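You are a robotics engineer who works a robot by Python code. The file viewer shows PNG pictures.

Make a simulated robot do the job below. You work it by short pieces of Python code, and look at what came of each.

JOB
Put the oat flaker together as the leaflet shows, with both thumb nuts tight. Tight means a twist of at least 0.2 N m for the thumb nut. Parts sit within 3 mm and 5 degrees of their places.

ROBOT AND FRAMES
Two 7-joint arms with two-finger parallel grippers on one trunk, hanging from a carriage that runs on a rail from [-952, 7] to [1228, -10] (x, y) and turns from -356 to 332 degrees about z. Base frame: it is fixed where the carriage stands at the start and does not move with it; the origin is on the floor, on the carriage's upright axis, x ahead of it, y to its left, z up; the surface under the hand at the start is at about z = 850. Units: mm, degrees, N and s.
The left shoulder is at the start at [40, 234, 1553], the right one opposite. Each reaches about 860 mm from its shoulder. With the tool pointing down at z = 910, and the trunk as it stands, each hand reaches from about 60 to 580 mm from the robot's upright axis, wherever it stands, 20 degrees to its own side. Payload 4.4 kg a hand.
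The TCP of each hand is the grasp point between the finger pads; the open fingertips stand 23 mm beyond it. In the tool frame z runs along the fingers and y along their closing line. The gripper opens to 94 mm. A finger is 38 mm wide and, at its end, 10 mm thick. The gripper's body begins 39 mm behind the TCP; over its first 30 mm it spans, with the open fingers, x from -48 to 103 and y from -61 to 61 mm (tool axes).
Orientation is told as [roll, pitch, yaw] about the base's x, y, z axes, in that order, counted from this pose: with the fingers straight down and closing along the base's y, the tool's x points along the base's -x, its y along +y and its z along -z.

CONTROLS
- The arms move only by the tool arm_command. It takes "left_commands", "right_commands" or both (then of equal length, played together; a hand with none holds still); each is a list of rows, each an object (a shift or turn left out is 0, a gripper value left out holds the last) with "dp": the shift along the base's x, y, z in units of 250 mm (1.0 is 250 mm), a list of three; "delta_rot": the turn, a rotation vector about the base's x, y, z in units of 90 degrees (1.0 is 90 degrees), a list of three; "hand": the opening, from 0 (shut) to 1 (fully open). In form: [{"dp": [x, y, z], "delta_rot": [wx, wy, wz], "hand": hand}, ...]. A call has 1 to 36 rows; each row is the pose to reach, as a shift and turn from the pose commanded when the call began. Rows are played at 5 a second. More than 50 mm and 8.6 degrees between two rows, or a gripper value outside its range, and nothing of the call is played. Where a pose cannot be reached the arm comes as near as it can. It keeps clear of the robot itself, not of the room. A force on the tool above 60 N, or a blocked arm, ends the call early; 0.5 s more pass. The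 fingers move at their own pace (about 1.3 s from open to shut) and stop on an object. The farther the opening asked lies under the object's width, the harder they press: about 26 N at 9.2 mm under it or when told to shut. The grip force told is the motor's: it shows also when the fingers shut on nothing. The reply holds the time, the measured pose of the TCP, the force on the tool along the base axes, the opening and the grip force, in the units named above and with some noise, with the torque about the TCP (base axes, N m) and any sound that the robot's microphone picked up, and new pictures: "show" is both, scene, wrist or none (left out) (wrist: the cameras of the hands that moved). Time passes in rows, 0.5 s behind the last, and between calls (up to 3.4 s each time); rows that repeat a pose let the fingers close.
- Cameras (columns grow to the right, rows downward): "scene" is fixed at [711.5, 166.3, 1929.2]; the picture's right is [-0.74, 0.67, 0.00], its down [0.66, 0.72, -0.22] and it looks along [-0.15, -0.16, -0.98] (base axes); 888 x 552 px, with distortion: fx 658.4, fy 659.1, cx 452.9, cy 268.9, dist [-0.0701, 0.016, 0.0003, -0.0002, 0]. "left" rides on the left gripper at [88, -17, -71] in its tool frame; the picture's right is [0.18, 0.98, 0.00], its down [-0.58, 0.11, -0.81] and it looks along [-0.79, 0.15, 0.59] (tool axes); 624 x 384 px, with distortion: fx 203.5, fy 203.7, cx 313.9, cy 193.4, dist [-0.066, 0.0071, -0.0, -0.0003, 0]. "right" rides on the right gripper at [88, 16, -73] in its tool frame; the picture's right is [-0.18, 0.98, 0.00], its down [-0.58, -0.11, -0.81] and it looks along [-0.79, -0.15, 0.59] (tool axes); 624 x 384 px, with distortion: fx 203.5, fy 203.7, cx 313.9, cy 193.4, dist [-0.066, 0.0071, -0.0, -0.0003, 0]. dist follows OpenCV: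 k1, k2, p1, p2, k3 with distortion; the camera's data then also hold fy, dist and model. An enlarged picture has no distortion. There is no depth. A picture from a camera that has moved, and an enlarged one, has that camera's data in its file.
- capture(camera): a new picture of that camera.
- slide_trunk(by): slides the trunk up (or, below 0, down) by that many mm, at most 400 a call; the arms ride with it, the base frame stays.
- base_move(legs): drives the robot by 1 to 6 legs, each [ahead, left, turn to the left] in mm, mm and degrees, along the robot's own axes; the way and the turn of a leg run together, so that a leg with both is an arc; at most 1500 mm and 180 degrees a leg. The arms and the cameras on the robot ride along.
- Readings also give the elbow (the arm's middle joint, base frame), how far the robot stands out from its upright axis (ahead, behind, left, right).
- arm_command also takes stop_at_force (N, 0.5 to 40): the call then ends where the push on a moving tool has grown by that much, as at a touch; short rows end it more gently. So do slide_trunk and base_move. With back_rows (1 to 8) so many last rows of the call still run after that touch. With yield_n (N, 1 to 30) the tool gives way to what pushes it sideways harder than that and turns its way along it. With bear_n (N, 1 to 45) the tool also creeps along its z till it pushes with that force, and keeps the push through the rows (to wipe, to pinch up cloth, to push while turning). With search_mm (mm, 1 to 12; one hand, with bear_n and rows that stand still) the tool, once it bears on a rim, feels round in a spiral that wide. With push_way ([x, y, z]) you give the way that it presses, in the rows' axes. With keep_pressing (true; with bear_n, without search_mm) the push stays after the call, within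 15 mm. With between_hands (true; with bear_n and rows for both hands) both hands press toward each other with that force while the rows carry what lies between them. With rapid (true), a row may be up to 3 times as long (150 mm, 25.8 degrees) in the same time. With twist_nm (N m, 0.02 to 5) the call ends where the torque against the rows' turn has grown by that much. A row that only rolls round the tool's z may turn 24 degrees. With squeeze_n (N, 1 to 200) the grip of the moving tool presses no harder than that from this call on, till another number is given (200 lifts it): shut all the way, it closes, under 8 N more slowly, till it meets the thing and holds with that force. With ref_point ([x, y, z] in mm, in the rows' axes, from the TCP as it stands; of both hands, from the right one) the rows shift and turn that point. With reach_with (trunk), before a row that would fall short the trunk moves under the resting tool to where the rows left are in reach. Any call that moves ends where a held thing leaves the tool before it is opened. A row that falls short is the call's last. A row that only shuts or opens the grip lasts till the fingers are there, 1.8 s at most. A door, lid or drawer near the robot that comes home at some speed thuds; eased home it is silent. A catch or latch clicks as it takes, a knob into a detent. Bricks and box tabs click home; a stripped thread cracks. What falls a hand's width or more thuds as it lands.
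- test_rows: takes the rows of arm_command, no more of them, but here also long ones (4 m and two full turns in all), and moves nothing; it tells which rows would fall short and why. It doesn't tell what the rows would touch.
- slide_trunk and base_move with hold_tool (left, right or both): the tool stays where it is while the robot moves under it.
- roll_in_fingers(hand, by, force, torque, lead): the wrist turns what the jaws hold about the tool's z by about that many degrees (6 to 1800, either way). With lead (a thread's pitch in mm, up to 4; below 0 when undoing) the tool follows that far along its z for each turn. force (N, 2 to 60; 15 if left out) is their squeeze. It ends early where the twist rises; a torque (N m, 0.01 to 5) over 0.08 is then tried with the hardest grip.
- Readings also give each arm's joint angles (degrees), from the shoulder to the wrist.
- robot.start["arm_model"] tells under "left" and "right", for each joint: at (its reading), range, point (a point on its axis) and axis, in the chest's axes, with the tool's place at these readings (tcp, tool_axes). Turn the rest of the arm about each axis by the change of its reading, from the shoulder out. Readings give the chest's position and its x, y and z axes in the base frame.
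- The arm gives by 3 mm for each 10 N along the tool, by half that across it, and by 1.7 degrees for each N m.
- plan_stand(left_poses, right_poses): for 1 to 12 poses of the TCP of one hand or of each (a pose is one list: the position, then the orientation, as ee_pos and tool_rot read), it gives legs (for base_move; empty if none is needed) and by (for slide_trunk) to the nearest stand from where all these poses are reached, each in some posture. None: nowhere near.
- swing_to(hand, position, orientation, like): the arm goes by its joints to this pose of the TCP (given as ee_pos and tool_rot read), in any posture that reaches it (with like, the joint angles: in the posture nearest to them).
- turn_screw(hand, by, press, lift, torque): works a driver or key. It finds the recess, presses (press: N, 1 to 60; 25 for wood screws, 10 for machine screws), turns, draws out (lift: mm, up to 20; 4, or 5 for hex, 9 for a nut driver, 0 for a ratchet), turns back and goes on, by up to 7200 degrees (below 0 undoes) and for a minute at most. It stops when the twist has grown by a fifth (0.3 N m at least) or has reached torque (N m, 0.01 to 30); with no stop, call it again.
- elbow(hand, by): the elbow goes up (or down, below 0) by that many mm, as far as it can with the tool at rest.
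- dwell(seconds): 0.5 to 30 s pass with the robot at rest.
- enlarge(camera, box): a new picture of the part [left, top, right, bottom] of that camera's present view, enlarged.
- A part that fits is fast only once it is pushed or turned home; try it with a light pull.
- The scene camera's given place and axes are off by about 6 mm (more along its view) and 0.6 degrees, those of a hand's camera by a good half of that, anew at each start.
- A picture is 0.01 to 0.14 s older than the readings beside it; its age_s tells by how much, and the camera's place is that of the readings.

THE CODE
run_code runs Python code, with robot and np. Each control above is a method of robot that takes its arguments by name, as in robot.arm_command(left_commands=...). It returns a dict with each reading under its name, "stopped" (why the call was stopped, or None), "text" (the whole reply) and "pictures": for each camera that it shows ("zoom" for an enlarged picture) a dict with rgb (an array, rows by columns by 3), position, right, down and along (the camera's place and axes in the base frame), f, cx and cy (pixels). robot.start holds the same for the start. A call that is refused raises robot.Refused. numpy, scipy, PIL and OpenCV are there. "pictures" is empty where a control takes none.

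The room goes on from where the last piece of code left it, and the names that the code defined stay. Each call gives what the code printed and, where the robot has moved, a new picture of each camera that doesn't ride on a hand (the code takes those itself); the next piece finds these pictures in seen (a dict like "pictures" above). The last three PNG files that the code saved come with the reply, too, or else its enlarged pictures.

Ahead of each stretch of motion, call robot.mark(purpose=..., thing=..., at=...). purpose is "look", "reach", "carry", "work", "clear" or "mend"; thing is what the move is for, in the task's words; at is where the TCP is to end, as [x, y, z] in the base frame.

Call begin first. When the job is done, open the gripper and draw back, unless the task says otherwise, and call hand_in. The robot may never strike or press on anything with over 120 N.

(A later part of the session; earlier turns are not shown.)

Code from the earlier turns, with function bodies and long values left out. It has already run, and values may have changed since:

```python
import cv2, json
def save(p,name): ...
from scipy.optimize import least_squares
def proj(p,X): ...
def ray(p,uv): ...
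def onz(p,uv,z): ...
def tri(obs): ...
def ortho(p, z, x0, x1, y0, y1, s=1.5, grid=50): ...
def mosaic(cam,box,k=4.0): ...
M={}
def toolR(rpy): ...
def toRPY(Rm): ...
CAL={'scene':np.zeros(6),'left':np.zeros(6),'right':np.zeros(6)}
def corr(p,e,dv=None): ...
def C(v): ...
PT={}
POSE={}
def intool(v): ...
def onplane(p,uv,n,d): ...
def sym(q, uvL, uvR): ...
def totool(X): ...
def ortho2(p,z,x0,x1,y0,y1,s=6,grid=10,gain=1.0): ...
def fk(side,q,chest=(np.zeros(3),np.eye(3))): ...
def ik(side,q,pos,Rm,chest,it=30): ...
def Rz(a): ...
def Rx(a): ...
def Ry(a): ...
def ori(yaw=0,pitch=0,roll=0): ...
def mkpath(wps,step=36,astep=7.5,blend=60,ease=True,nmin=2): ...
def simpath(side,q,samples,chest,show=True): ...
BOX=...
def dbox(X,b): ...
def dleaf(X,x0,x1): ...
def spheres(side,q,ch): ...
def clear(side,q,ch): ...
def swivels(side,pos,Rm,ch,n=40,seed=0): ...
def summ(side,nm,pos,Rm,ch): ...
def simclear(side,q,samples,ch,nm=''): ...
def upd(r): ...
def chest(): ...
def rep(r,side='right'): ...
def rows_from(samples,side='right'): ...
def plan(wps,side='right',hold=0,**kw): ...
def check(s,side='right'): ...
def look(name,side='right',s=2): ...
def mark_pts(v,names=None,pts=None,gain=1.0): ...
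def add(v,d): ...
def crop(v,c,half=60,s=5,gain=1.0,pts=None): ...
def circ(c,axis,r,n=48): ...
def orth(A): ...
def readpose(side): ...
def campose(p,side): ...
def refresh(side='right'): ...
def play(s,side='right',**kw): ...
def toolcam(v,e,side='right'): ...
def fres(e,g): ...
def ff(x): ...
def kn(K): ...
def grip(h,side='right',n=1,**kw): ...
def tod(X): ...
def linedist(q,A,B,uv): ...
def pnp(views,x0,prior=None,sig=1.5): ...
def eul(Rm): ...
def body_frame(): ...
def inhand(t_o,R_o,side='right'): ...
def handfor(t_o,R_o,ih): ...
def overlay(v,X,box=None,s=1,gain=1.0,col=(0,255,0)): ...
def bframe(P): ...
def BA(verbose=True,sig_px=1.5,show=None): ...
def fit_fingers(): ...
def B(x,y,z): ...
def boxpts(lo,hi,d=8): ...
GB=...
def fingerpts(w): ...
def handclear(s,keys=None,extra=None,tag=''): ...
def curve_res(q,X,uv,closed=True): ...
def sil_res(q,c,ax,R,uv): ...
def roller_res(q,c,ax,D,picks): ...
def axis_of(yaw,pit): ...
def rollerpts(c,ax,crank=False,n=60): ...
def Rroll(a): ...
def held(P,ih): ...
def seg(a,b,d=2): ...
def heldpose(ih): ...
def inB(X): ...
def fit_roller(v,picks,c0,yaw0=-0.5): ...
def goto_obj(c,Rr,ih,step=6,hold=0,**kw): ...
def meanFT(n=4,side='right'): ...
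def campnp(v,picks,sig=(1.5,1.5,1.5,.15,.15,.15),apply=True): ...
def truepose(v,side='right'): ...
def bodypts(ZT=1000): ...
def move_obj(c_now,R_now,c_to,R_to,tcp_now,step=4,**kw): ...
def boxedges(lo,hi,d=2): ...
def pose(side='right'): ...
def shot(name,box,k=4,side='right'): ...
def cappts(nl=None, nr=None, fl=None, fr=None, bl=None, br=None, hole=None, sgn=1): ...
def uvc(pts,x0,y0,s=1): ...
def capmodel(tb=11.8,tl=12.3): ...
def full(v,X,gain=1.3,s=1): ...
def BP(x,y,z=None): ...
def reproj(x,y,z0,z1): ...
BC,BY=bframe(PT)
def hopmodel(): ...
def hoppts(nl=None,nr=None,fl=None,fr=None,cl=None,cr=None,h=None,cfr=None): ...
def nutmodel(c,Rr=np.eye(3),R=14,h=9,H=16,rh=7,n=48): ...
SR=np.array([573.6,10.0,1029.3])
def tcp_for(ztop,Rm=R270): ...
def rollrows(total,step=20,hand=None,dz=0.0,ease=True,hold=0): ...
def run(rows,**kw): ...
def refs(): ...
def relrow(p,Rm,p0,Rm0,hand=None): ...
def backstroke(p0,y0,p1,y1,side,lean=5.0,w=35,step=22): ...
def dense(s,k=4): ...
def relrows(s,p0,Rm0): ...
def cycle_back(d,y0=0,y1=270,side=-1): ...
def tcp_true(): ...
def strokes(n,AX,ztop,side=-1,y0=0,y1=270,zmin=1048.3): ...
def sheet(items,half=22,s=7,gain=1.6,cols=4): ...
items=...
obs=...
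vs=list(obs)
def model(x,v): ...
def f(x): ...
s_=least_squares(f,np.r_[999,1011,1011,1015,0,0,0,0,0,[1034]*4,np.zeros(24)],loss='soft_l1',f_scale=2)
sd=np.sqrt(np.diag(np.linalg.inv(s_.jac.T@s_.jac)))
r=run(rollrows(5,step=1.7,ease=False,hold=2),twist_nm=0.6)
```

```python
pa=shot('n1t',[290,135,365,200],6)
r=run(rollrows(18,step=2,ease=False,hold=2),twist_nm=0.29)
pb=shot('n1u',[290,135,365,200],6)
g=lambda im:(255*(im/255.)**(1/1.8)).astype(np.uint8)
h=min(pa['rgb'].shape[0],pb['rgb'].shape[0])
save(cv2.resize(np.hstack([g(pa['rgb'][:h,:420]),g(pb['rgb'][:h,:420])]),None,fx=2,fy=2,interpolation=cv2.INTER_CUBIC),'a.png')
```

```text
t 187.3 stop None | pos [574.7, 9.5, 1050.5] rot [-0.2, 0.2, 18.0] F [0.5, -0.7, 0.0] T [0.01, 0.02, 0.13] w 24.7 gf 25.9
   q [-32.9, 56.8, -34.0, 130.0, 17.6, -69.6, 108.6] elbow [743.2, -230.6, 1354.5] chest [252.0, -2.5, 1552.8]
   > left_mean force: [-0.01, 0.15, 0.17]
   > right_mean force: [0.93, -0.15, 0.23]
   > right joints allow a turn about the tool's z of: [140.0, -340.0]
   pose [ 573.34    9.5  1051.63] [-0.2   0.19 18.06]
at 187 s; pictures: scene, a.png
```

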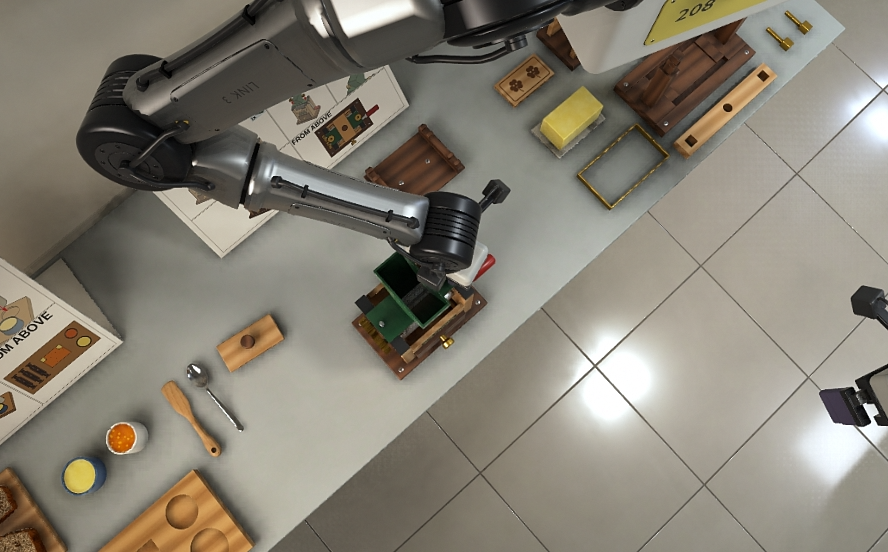

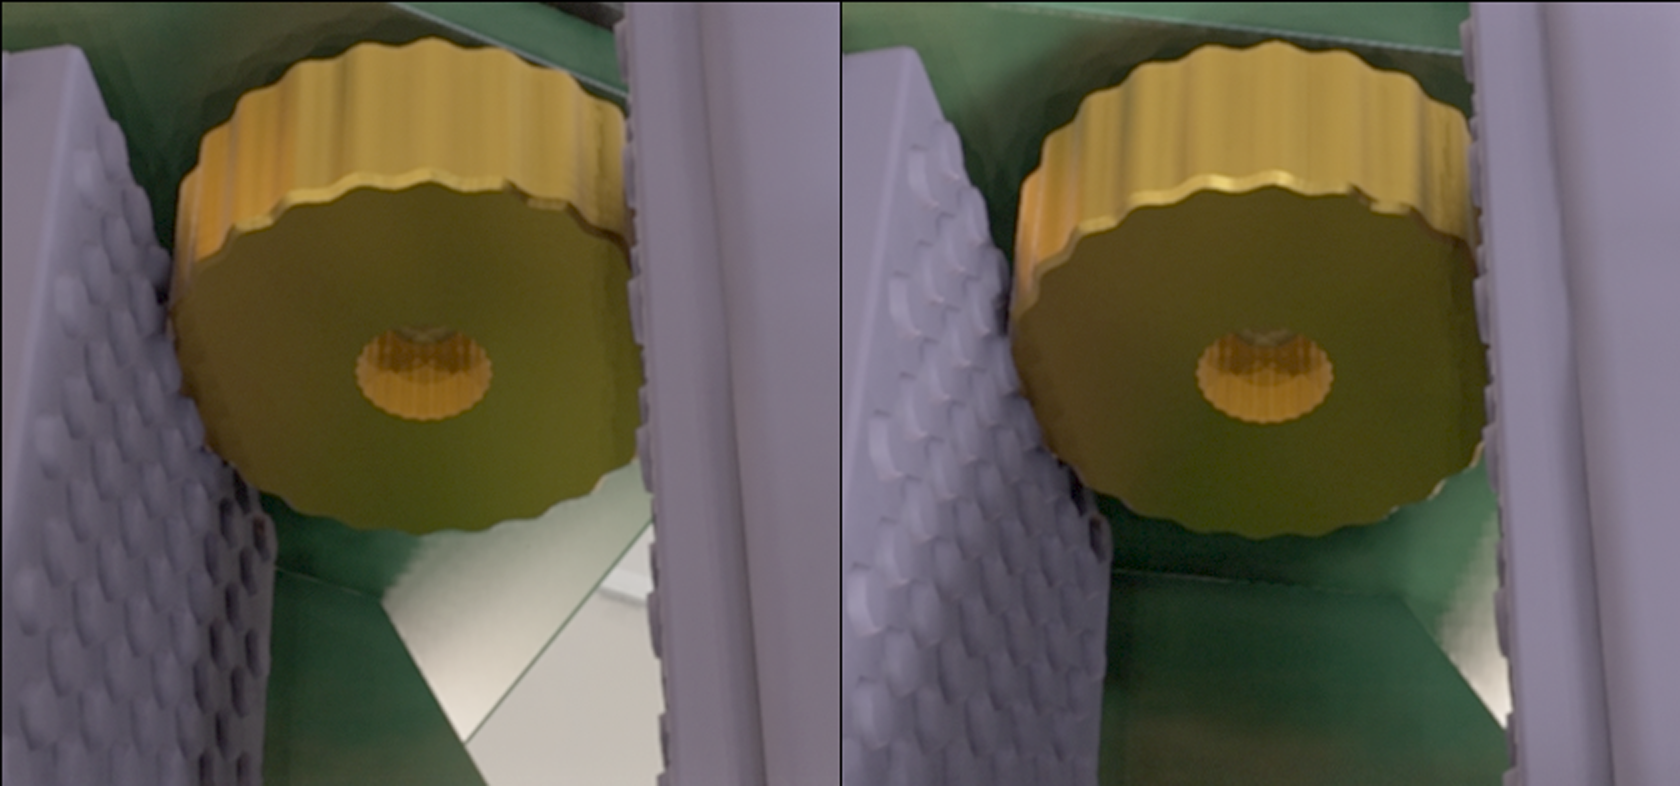

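```python
r=run(rollrows(37.5,step=3.75,ease=False,hold=0,dz=-0.1),twist_nm=0.25)
pc=shot('n1v',[290,135,365,200],6)
save(cv2.resize(np.hstack([g(pb['rgb'][:h,:420]),g(pc['rgb'][:h,:420])]),None,fx=2,fy=2,interpolation=cv2.INTER_CUBIC),'a.png')
```

```text
t 190.2 stop None | pos [574.9, 9.5, 1050.6] rot [-0.3, 0.3, -19.5] F [-0.7, -0.2, 3.0] T [0.05, 0.02, 0.06] w 24.7 gf 26.1
   q [-40.1, 48.8, -22.4, 129.8, 18.0, -72.3, 135.6] elbow [700.1, -262.2, 1339.2] chest [251.5, -2.0, 1554.0]
   > right joints allow a turn about the tool's z of: [100.0, -360.0]
   pose [ 573.37   10.53 1051.38] [ -0.29   0.31 -19.47]
at 190 s; pictures: scene, a.png
```

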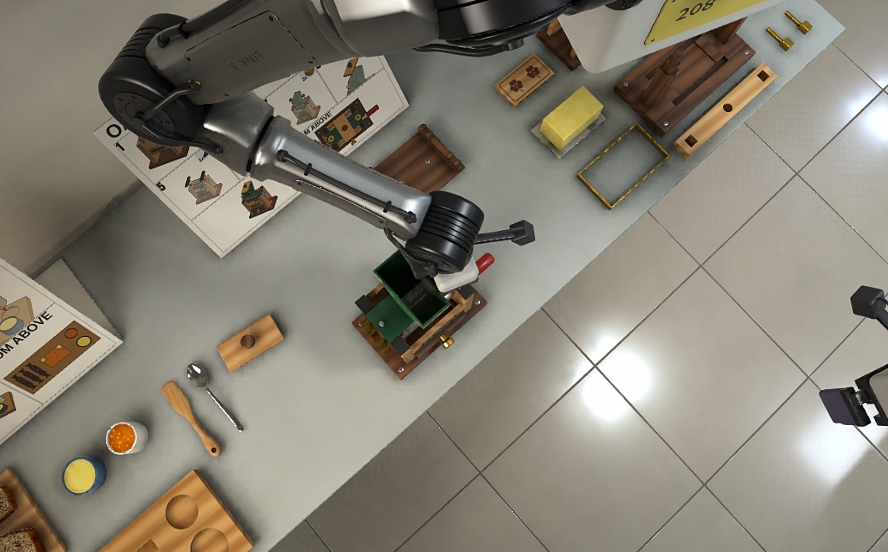

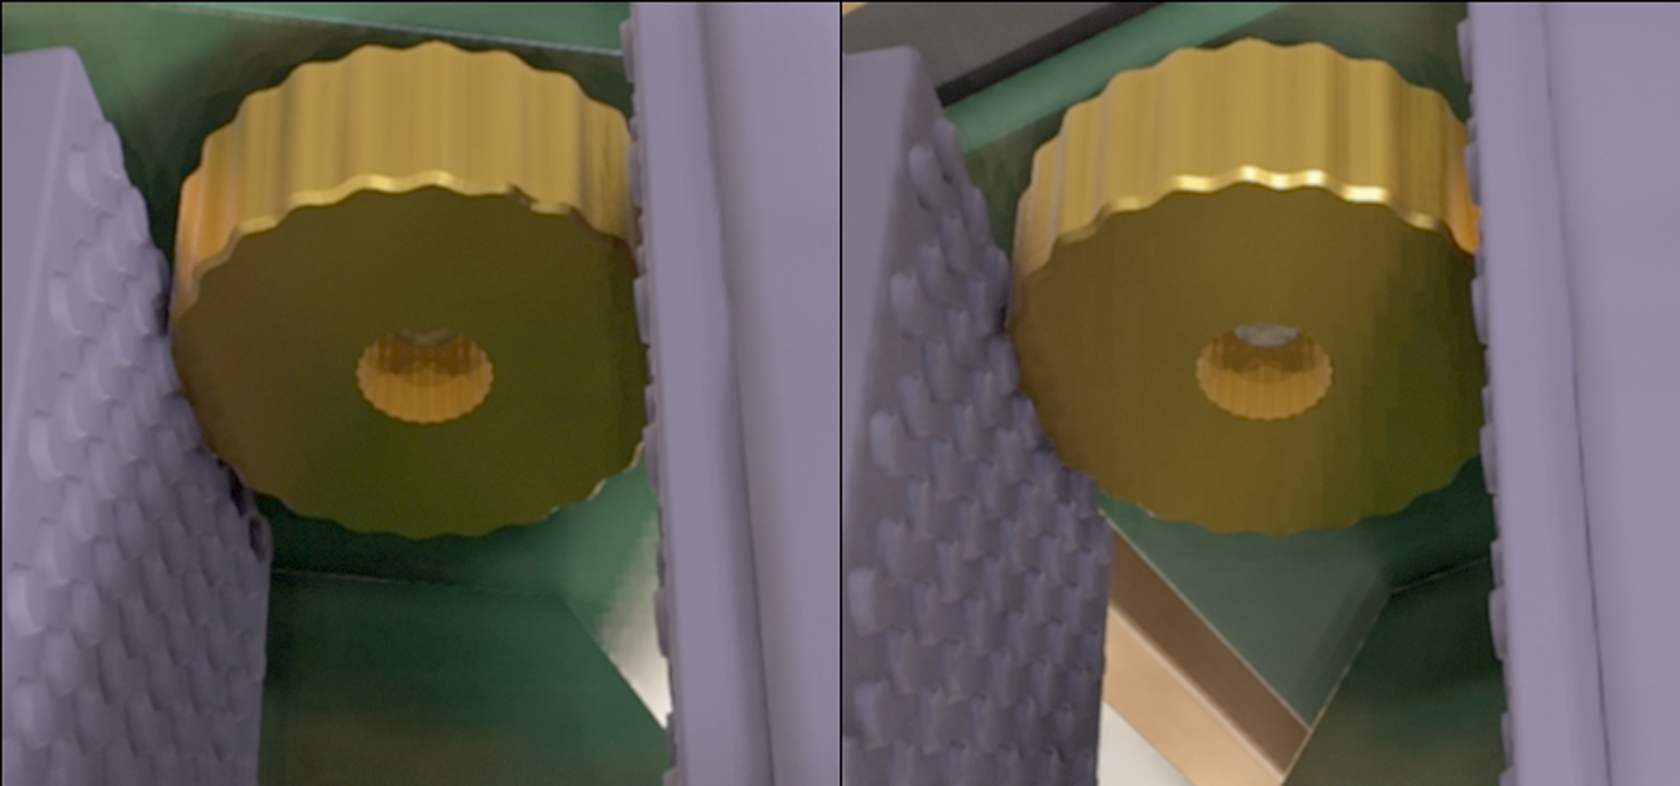

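```python
Ts=[]
for i in range(4):
    r=robot.dwell(seconds=0.5); upd(r); Ts.append(r['right_ft_torque'])
print(Ts,np.mean(Ts,0), r['right_mean force'])
pc=shot('n1v',[290,135,365,200],6)
r=run(rollrows(7,step=1.75,ease=False,hold=0),twist_nm=0.2)
pd=shot('n1w',[290,135,365,200],6)
save(cv2.resize(np.hstack([g(pc['rgb'][:h,:420]),g(pd['rgb'][:h,:420])]),None,fx=2,fy=2,interpolation=cv2.INTER_CUBIC),'a.png')
```

```text
[[0.1, -0.02, 0.03], [-0.04, 0.05, 0.03], [-0.09, 0.05, -0.04], [0.09, -0.05, -0.07]] [ 0.02  0.01 -0.01] [-0.44, -0.32, 3.04]
t 193.9 stop None | pos [574.2, 9.7, 1050.4] rot [-0.2, 0.2, -26.3] F [-0.2, -0.7, -0.2] T [0.01, 0.01, 0.15] w 24.4 gf 25.8
   q [-41.3, 46.4, -20.1, 129.9, 17.6, -73.3, 139.9] elbow [684.2, -271.5, 1329.5] chest [251.4, -2.0, 1553.8]
   > right joints allow a turn about the tool's z of: [90.0, -360.0]
   pose [ 573.54   10.84 1050.89] [ -0.23   0.18 -26.37]
at 195 s; pictures: scene, a.png
```

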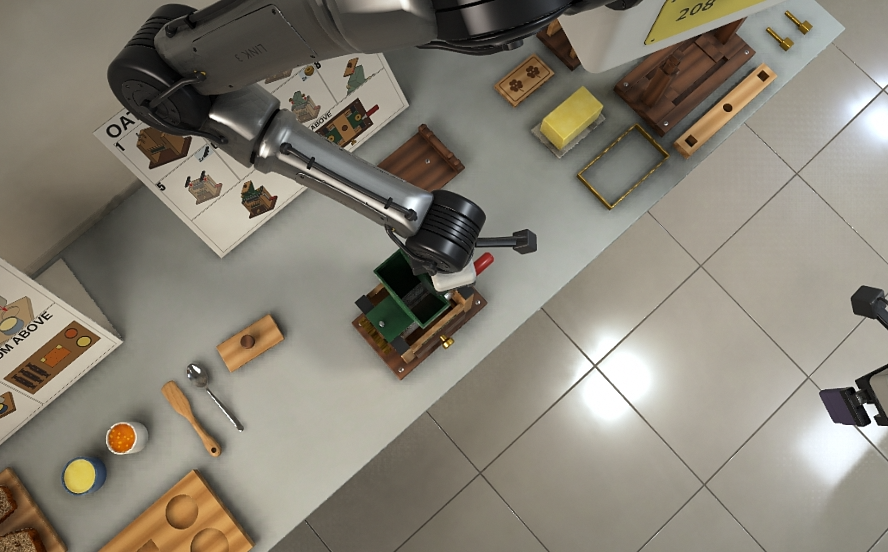

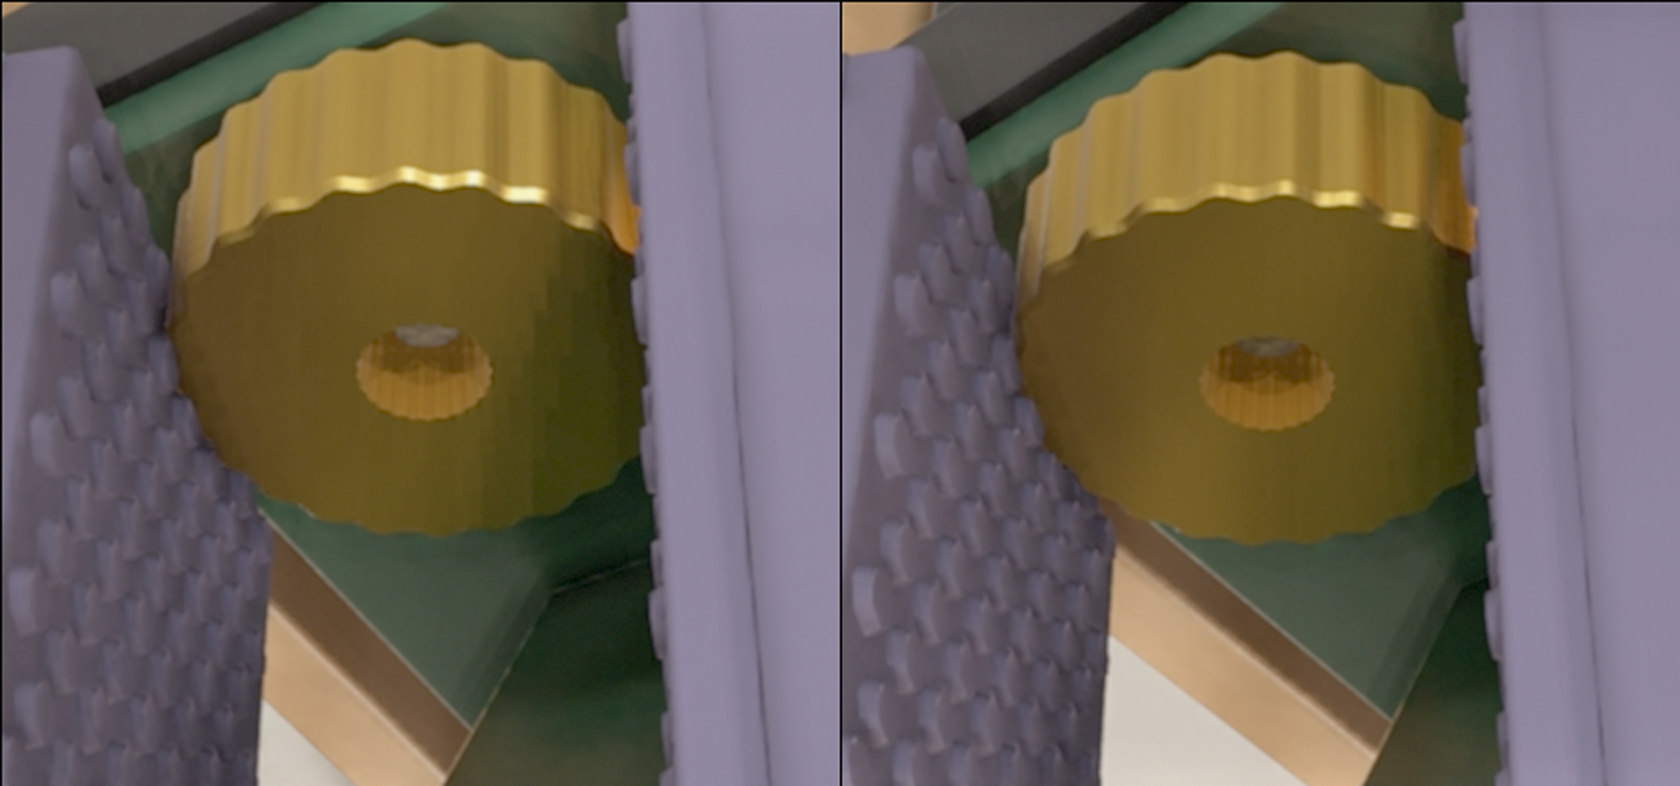

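```python
q=C('n1w'); t,Rm=POSE['n1w']
for z in (1031.7,1032.3,1033): c=onz(q,[214,192.5],z); print(c,Rm.T@(c-t))
BOX['flange']=([564.4,-17,1011],[703.4,36.8,1015.8])
def leanpose(AX,yaw,lean,zmid,zg,off=0.0):
    Rm=Rz(yaw)@ori(0,-lean); return np.array([AX[0],AX[1],zmid])-Rm@np.array([-off,0,zg]),Rm
print(leanpose([573.8,10.3],0,12,1027.3,14.5)[0],leanpose([573.8,10.3],0,12,1027.3,14.5)[1][:,2])
def hc(s,keys):
    for k in keys: handclear(s,keys=[k],tag=k)
for lean in (10,14,18):
    print('lean',lean)
    s=[leanpose([573.8,10.3],y,lean,1027.3,14.5)+(25/94,) for y in range(60,-61,-10)]
    hc(s,['hopper','flange','capR'])
    s=[leanpose([573.8,10.3],y,lean,1027.3,14.5)+(35/94,) for y in range(60,-61,-10)]
    hc(s,['hopper'])
```

```text
[ 576.36    8.76 1031.7 ] [-3.51 -0.53 19.18]
[ 575.87    9.15 1032.3 ] [-2.9  -0.4  18.58]
[ 575.3     9.61 1033.  ] [-2.18 -0.25 17.89]
[ 570.79   10.3  1041.48] [ 0.21  0.   -0.98]
lean 10
hopper 0hoppe 0hoppe 0hoppe 0hoppe 0hoppe 7hoppe 15hoppe 7hoppe 0hoppe 0hoppe 0hoppe 0hoppe 0hoppe
flange 0flang 0flang 0flang 0flang 0flang 1flang 2flang 1flang 1flang 0flang 0flang 0flang 0flang
capR 5capR 5capR 5capR 5capR 5capR 6capR 6capR 6capR 5capR 5capR 5capR 5capR 5capR
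hopper 0hoppe 0hoppe 0hoppe 0hoppe 0hoppe 7hoppe 15hoppe 7hoppe 0hoppe 0hoppe 0hoppe 0hoppe 0hoppe
lean 14
hopper 0hoppe 0hoppe 0hoppe 0hoppe 4hoppe 11hoppe 15hoppe 11hoppe 4hoppe 0hoppe 0hoppe 0hoppe 0hoppe
flange 0flang 0flang 0flang 0flang 0flang 0flang 1flang 0flang 0flang 0flang 0flang 0flang 0flang
capR 3capR 3capR 3capR 3capR 3capR 4capR 5capR 4capR 3capR 3capR 3capR 3capR 3capR
hopper 0hoppe 0hoppe 0hoppe 0hoppe 4hoppe 11hoppe 15hoppe 11hoppe 4hoppe 0hoppe 0hoppe 0hoppe 0hoppe
lean 18
hopper 0hoppe 0hoppe 1hoppe 1hoppe 8hoppe 12hoppe 15hoppe 12hoppe 8hoppe 1hoppe 1hoppe 0hoppe 0hoppe
flange 0flang 0flang 0flang 0flang 0flang 0flang 1flang 0flang 0flang 0flang 0flang 0flang 0flang
capR 2capR 2capR 2capR 2capR 2capR 3capR 4capR 3capR 2capR 2capR 2capR 2capR 2capR
hopper 0hoppe 0hoppe 1hoppe 1hoppe 7hoppe 11hoppe 15hoppe 11hoppe 7hoppe 1hoppe 1hoppe 0hoppe 0hoppe
at 195 s; pictures: none, as the robot has not moved
```

```python
AXt=np.array([574.1,10.3])
tt=tcp_true(); t,Rm=pose(); print(tt)
pe,Re=leanpose(AXt,22,12,1028.0,16.3)
pm,Rmid=leanpose(AXt,-2,10,1030.5,16.3)
s=[(tt,Rm,34/94)]+mkpath([(tt,Rm,34/94),(pm,Rmid,34/94),(pe,Re,34/94)],step=30,astep=8,ease=False)+[(pe,Re,0.0)]
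hc([(p,R_,max(h_,25/94)) for p,R_,h_ in s],['hopper','flange'])
s2=[leanpose(AXt,y,12,1028.0,16.3)+(25/94,) for y in range(22,-31,-6)]
hc(s2,['hopper','flange']); print(pe)
print(robot.test_rows(right_commands=relrows(s+s2,tt,Rm))['text'])
```

```text
[ 574.1    10.46 1050.26]
hopper 2hoppe 3hoppe 4hoppe 9hoppe 15hoppe 10hoppe 6hoppe 2hoppe 2hoppe
flange 11flang 10flang 8flang 7flang 6flang 5flang 3flang 2flang 2flang
hopper 2hoppe 5hoppe 10hoppe 14hoppe 15hoppe 11hoppe 7hoppe 3hoppe 2hoppe
flange 2flang 2flang 3flang 3flang 3flang 3flang 2flang 2flang 2flang
[ 570.96    9.03 1043.94]
every row is in reach
at 195 s; pictures: scene
```

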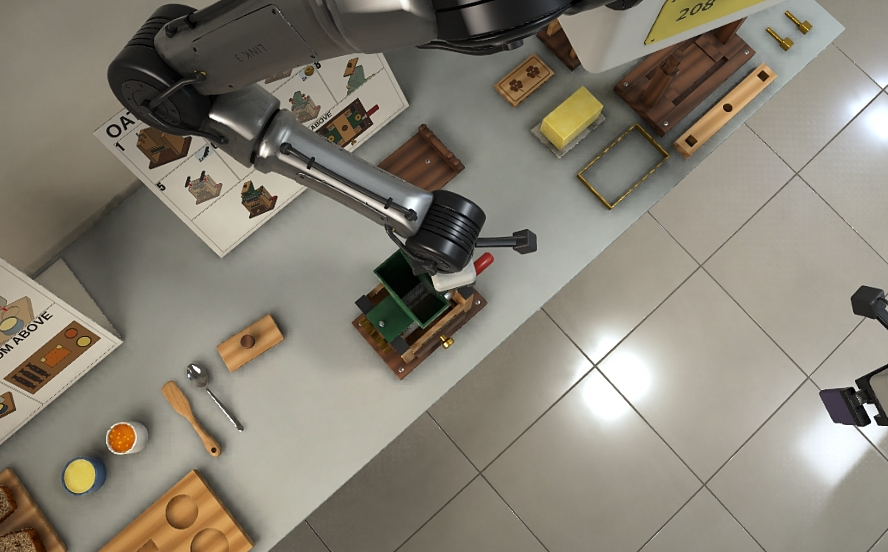

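```python
pe,Re=leanpose(AXt,16,12,1028.0,16.3)
s=[(tt,Rm,34/94)]+mkpath([(tt,Rm,34/94),(pm,Rmid,34/94),(pe,Re,34/94)],step=30,astep=7.5,ease=False)+[(pe,Re,0.0)]
robot.mark(purpose='work',thing='thumb nut',at=pe.tolist())
r=run(relrows(s,tt,Rm))
print(tcp_true(),pe)
pa=shot('n1x',[260,115,390,230],6)
save(cv2.resize(g(pa['rgb']),None,fx=1.6,fy=1.6,interpolation=cv2.INTER_CUBIC),'a.png')
```

```text
t 197.5 stop None | pos [569.4, 11.1, 1044.9] rot [-0.2, -11.8, 15.7] F [-0.2, -2.5, -0.4] T [-0.08, 0.04, 0.02] w 24.7 gf 25.8
   q [-33.0, 51.9, -38.2, 129.8, -0.2, -76.9, 115.5] elbow [716.6, -238.2, 1332.5] chest [251.3, -2.1, 1553.8]
   > right joints allow a turn about the tool's z of: [130.0, -340.0]
   pose [ 567.81   10.49 1045.45] [ -0.2  -11.83  15.71]
[ 568.6    10.62 1044.97] [ 570.84    9.37 1043.94]
at 198 s; pictures: scene, a.png
```

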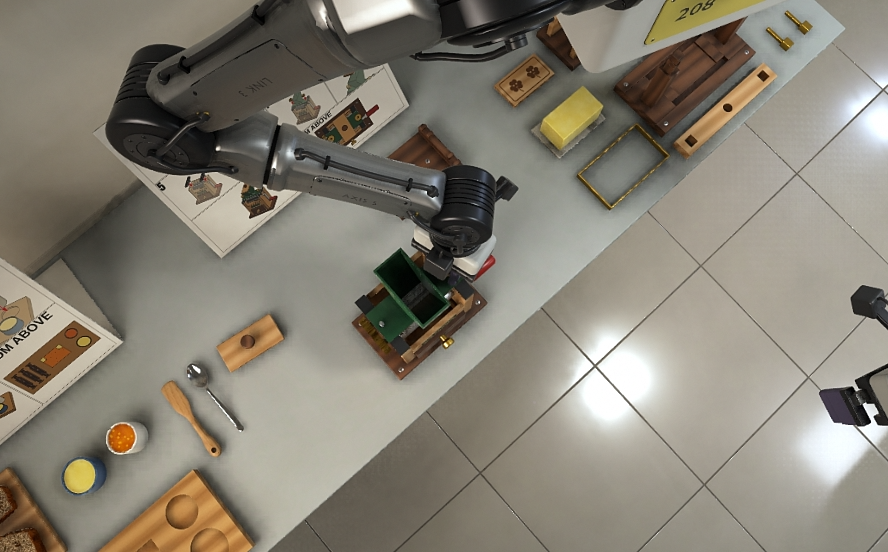

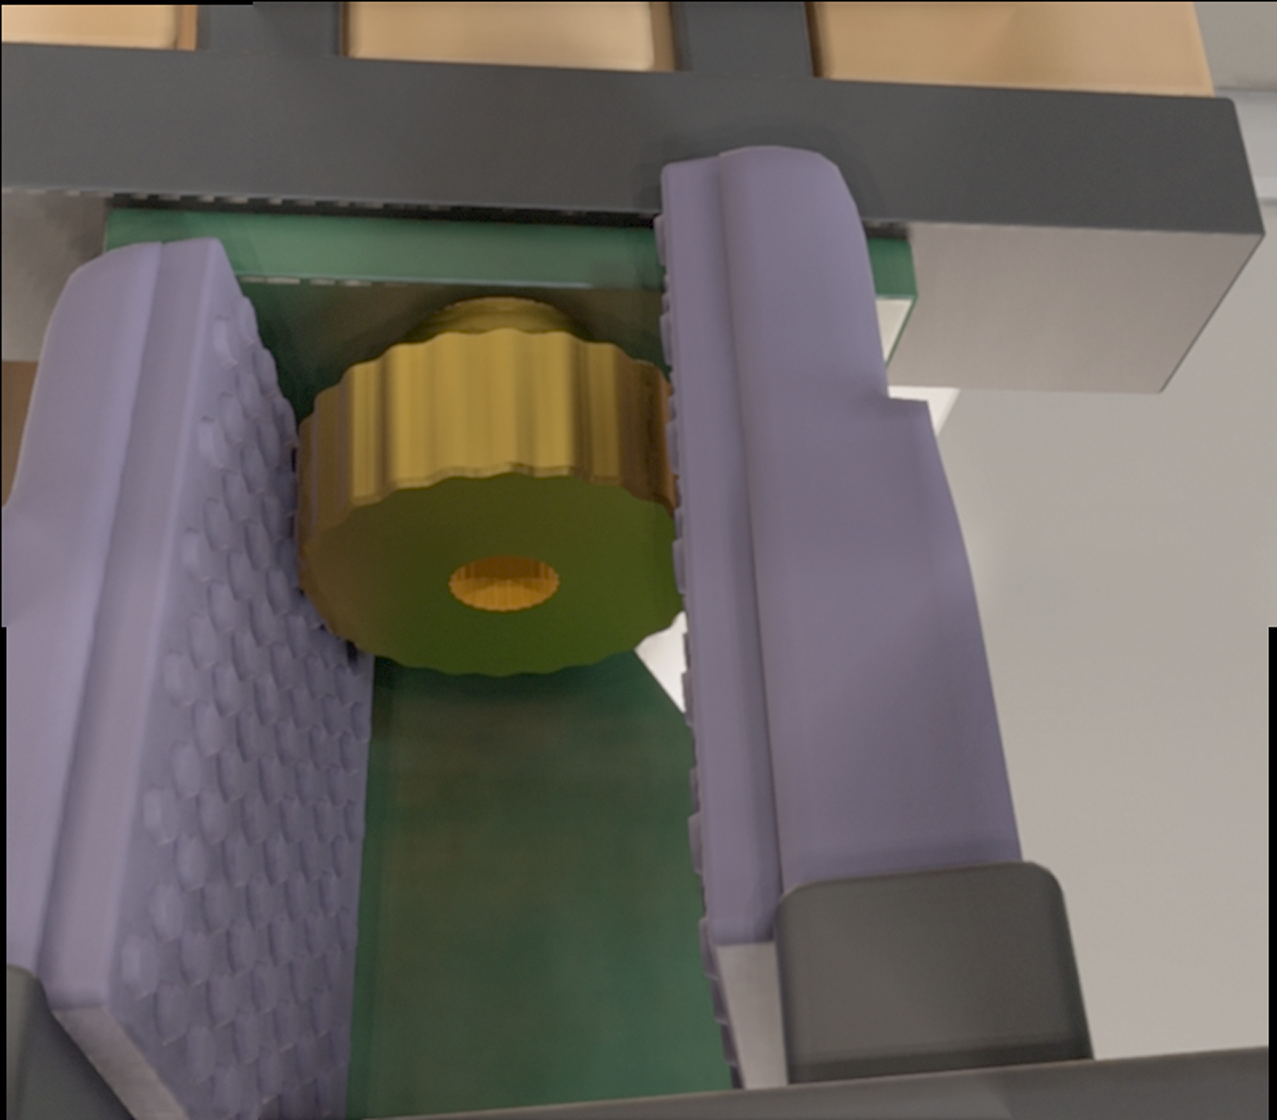

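```python
q=C('n1x'); t,Rm=POSE['n1x']; c=onz(q,[504/1.6,583/1.6],1032.6); tt=tcp_true(); print(c,c-tt)
def arcrows(total,piv,step,hold=0):
    n=int(np.ceil(total/step)); rows=[]
    for a in list(np.arange(1,n+1)*total/n)+[total]*hold:
        d=np.array([piv[0],piv[1],0.]); dp=d-Rz(-a)@d
        rows.append({'dp':(dp/250).tolist(),'delta_rot':[0,0,-a/90]})
    return rows
piv=(c-tt)[:2]
r=run(arcrows(28,piv,2.8),twist_nm=0.28)
pb=shot('n1y',[260,115,390,230],6)
save(cv2.resize(np.hstack([g(pa['rgb'][150:450,150:470]),g(pb['rgb'][150:450,150:470])]),None,fx=2.6,fy=2.6,interpolation=cv2.INTER_CUBIC),'a.png')
```

```text
[ 575.87   12.02 1032.6 ] [  7.27   1.39 -12.37]
t 199.4 stop stopped in row 6 (right hand): the torque grew by the amount asked; the commanded pose is now the measured one | pos [571.0, 10.3, 1043.2] rot [-0.1, -11.9, 1.7] F [0.5, -1.2, 0.5] T [0.05, 0.06, -0.07] w 24.4 gf 25.9
   q [-35.0, 48.2, -33.2, 129.6, 1.7, -80.2, 123.8] elbow [699.8, -248.7, 1325.5] chest [251.4, -2.0, 1553.8]
   > right joints allow a turn about the tool's z of: [110.0, -360.0]
   > stopped in row 6 (right hand): the torque grew by the amount asked; the commanded pose is now the measured one
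   pose [ 570.16   10.79 1044.41] [ -0.1  -11.84   1.74]
at 200 s; pictures: scene, a.png
```

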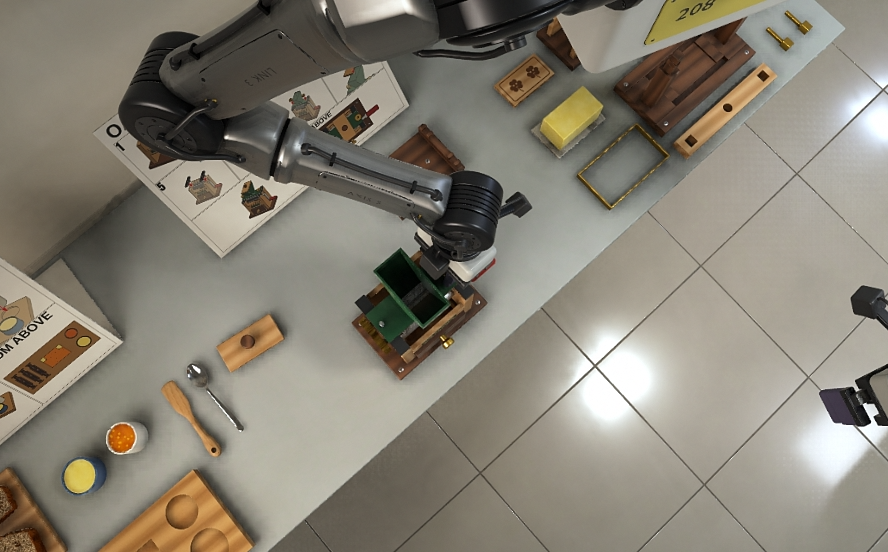

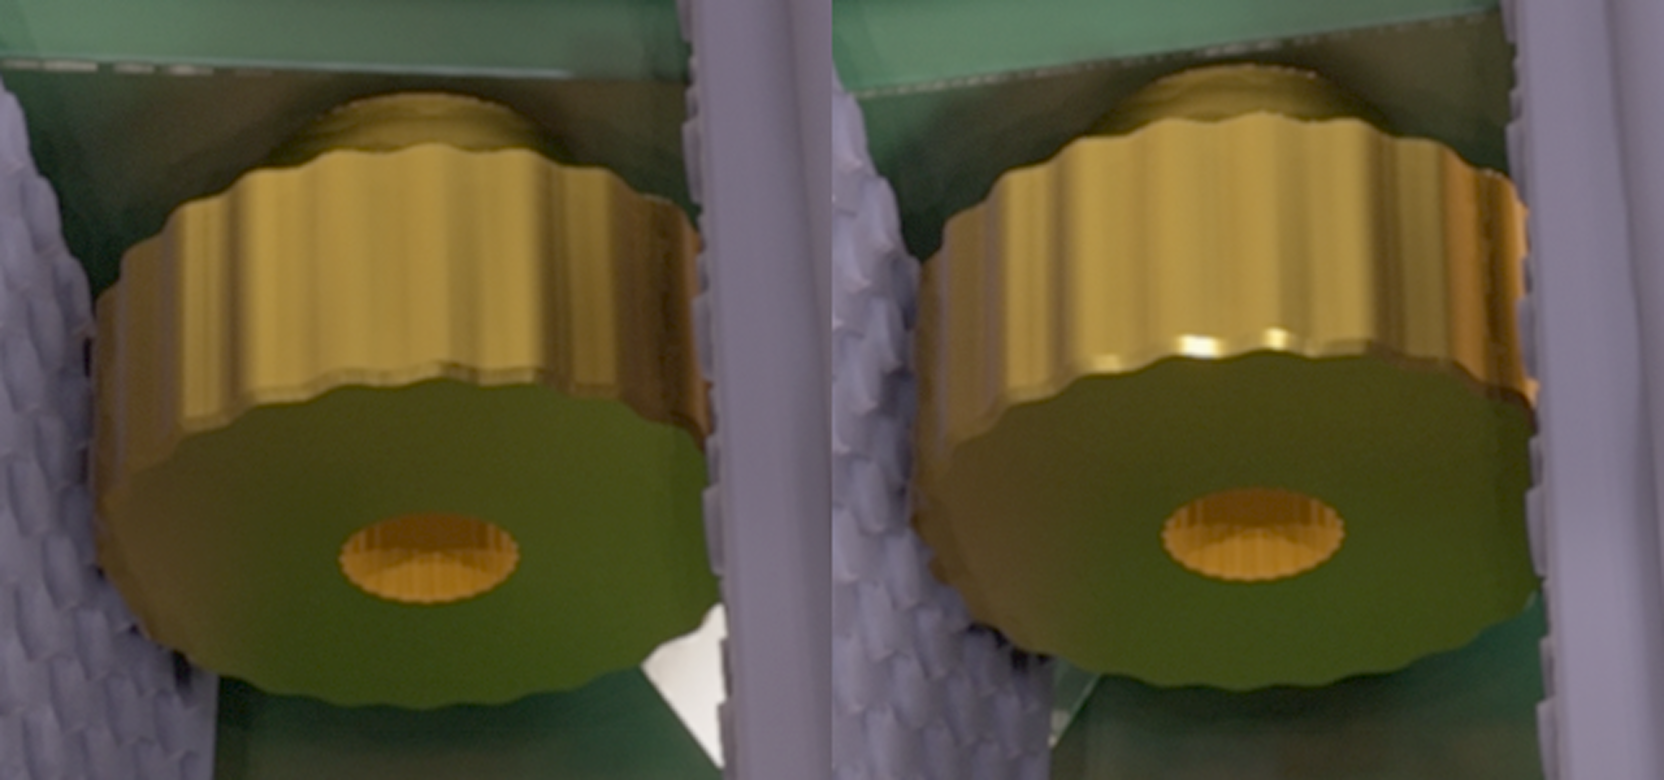

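```python
q=C('n1y'); c=onz(q,[311.9,355.8],1033.0); tt=tcp_true(); print(c,c-tt)
piv=np.array([4.5,0.1])
r=run(arcrows(22.5,piv,2.05),twist_nm=0.36)
pc=shot('n1z2',[260,115,390,230],6)
save(cv2.resize(np.hstack([g(pb['rgb'][150:450,150:470]),g(pc['rgb'][150:450,150:470])]),None,fx=2.6,fy=2.6,interpolation=cv2.INTER_CUBIC),'a.png')
```

```text
[ 574.12   10.69 1033.  ] [  3.17  -0.03 -10.94]
t 200.8 stop stopped in row 3 (right hand): the torque grew by the amount asked; the commanded pose is now the measured one | pos [571.0, 10.4, 1043.3] rot [-0.1, -11.8, -2.0] F [-0.4, 1.2, 0.2] T [-0.2, 0.06, -0.08] w 24.4 gf 26.0
   q [-35.5, 47.1, -31.8, 129.5, 2.2, -81.1, 125.8] elbow [694.6, -250.2, 1321.7] chest [251.4, -2.0, 1553.9]
   > right joints allow a turn about the tool's z of: [110.0, -360.0]
   > stopped in row 3 (right hand): the torque grew by the amount asked; the commanded pose is now the measured one
   pose [ 570.07   11.26 1044.8 ] [ -0.07 -11.78  -1.95]
at 201 s; pictures: scene, a.png
```

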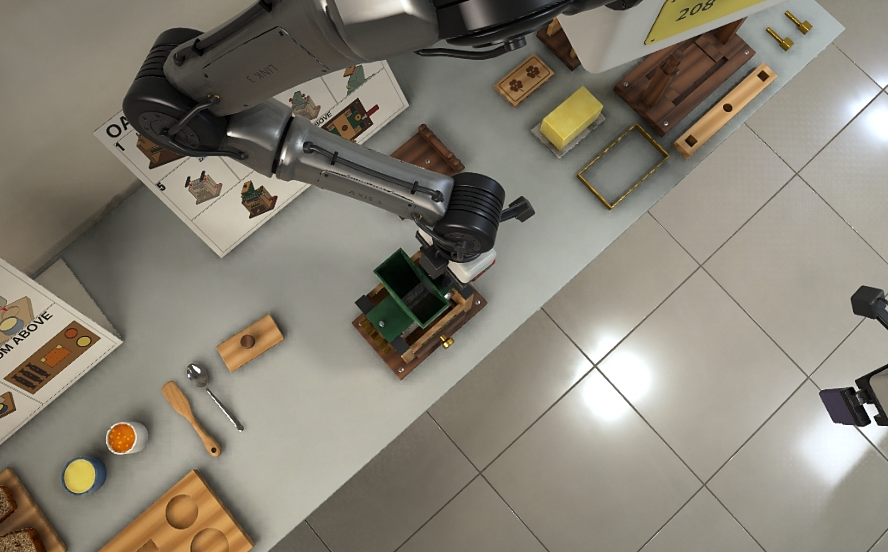

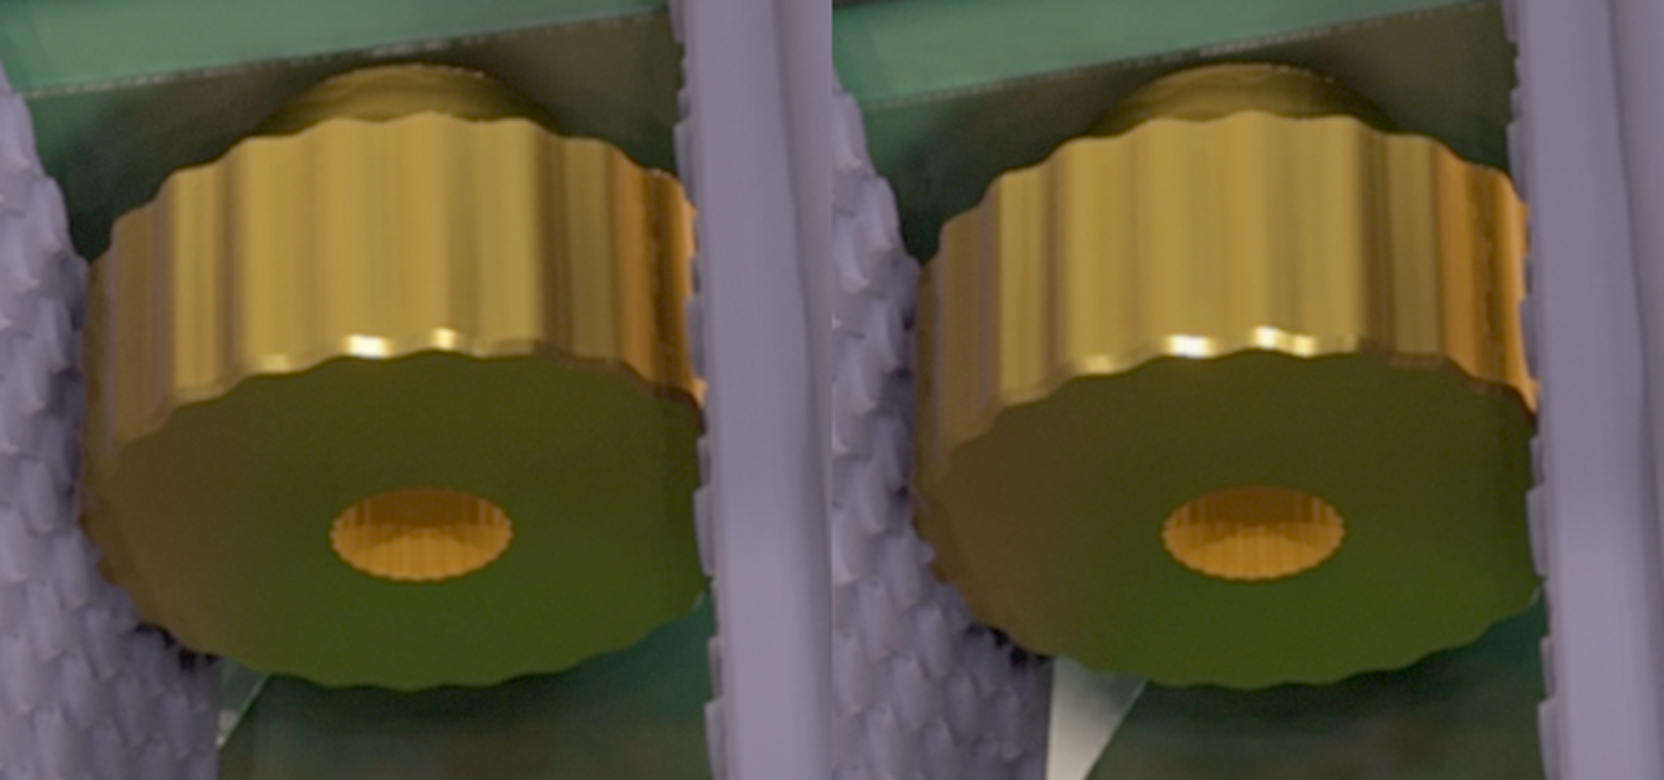

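```python
BOX['nutR']=([561,-3,1015],[587,23.3,1033])
N2=PT['nut2'].copy()
def grip2(lean,off,ztip):
    Rm=ori(90,-lean); tip=np.array([N2[0],N2[1],ztip]); return tip-Rm@np.array([off,0,23.]),Rm
for lean,off,zt in((20,0,860),(22,5,859),(25,7,858.5),(22,4,859.2),(20,3,859.2)):
    p_,R_=grip2(lean,off,zt); print(lean,off,zt,p_)
    G_=np.vstack([GB,fingerpts(40)]); X=p_+G_@R_.T
    print({k:round(dbox(X,BOX[k]).min(),1) for k in('back','table','base','hopper','wallL','wallR')})
print(BOX['back'],BOX['base'])
```

```text
20 0 860 [632.45 -82.32 881.61]
{'back': np.float64(9.6), 'table': np.float64(2.5), 'base': np.float64(4.7), 'hopper': np.float64(25.7), 'wallL': np.float64(25.9), 'wallR': np.float64(25.8)}
22 5 859 [632.45 -78.44 882.2 ]
{'back': np.float64(8.6), 'table': np.float64(2.8), 'base': np.float64(4.5), 'hopper': np.float64(25.8), 'wallL': np.float64(23.6), 'wallR': np.float64(23.3)}
25 7 858.5 [632.45 -77.83 882.3 ]
{'back': np.float64(9.9), 'table': np.float64(2.4), 'base': np.float64(4.6), 'hopper': np.float64(30.4), 'wallL': np.float64(23.5), 'wallR': np.float64(22.7)}
22 4 859.2 [632.45 -79.36 882.02]
{'back': np.float64(9.5), 'table': np.float64(2.6), 'base': np.float64(4.3), 'hopper': np.float64(26.8), 'wallL': np.float64(24.5), 'wallR': np.float64(23.8)}
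20 3 859.2 [632.45 -79.5  881.84]
{'back': np.float64(6.8), 'table': np.float64(2.7), 'base': np.float64(3.3), 'hopper': np.float64(23.0), 'wallL': np.float64(23.1), 'wallR': np.float64(23.9)}
([582, -41, 849], [685, -32.5, 999]) ([538, -53, 849], [729, 73, 863.5])
at 201 s; pictures: none, as the robot has not moved
```

```python
g2,R2=grip2(22,5,859.0); pre2=g2-R2[:,2]*26
t,Rm=pose()
sA=[(t,Rm,36/94)]+mkpath([(t,Rm,36/94),(t-Rm[:,2]*30,Rm,38/94)],step=14,ease=False)
handclear(sA,keys=['hopper','flange'])
t1=t-Rm[:,2]*30
wps=[(np.array([548,-50,1082.]),ori(22,-14),0.42),(np.array([585,-135,1020.]),ori(62,-20),0.45),(g2-R2[:,2]*75,ori(88,-22),0.45),(pre2,R2,0.45)]
sB=mkpath([(t1,Rm,38/94)]+wps,step=34,astep=7.5,blend=50)
handclear(sB); check(sA+sB)
```

```text
4flang 14flang 19hoppe 21hoppe
 18nutR 21nutR 25nutR 27nutR 30nutR 33capR 27capR 30capR 41capR 49capR 50back 44hoppe 38hoppe 29hoppe 22back 18back
20 rows; every row is in reach
  sim err 0.0 q [-31.  57. -54.  93. -48. -24.  96.] elb [ 740. -231. 1354.] clr 52 hopper
at 201 s; pictures: scene
```

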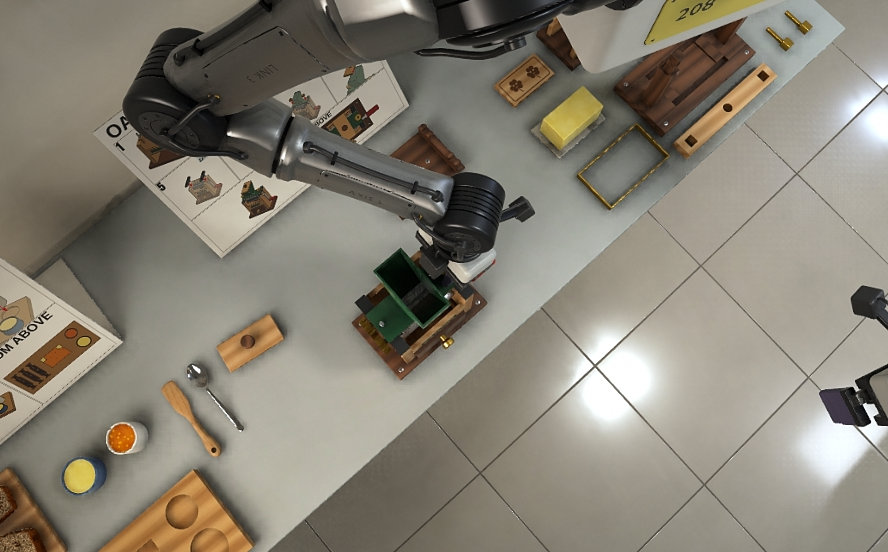

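```python
robot.mark(purpose='clear',thing='thumb nut',at=t1.tolist())
r=play(sA)
p=shot('n1done',[230,90,420,240],5)
robot.mark(purpose='reach',thing='second thumb nut',at=g2.tolist())
r=play(plan(wps,step=34,astep=7.5,blend=50))
p=shot('n2a',[170,20,480,270],3.5)
save(g(M['n1done']['rgb']),'a.png')
save(full('n2a',np.vstack([nutmodel(N2,R=13,h=10)]+refs())),'b.png')
```

```text
t 203.1 stop None | pos [565.7, 9.5, 1074.3] rot [0.0, -11.8, -1.7] F [-0.6, 0.2, 1.0] T [0.02, 0.04, -0.02] w 38.4 gf 0.0
   q [-37.0, 48.2, -30.8, 135.1, 2.3, -85.1, 126.1] elbow [698.5, -253.4, 1326.9] chest [251.4, -2.0, 1553.8]
   > right joints allow a turn about the tool's z of: [110.0, -360.0]
   by camera [ 564.57    9.82 1074.58] [ -0.03 -11.74  -1.71] | off goal [ 0.62 -1.69  0.42] [0.04 0.04 0.26] | read-cam [ 1.13 -0.32 -0.28]
t 207.1 stop None | pos [636.7, -89.3, 906.7] rot [-0.3, -22.1, 90.0] F [0.4, -1.0, -0.6] T [0.02, -0.02, -0.01] w 41.6 gf 0.0
   q [-32.1, 57.5, -52.7, 92.7, -47.7, -23.1, 95.5] elbow [741.7, -230.2, 1356.7] chest [251.5, -2.0, 1553.9]
   > right joints allow a turn about the tool's z of: [250.0, -310.0]
   by camera [636.21 -90.19 907.  ] [ -0.26 -22.07  90.01] | off goal [ 3.75 -2.02  0.69] [ 0.07 -0.24 -0.09] | read-cam [ 0.49  0.89 -0.3 ]
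at 208 s; pictures: scene, a.png, b.png
```

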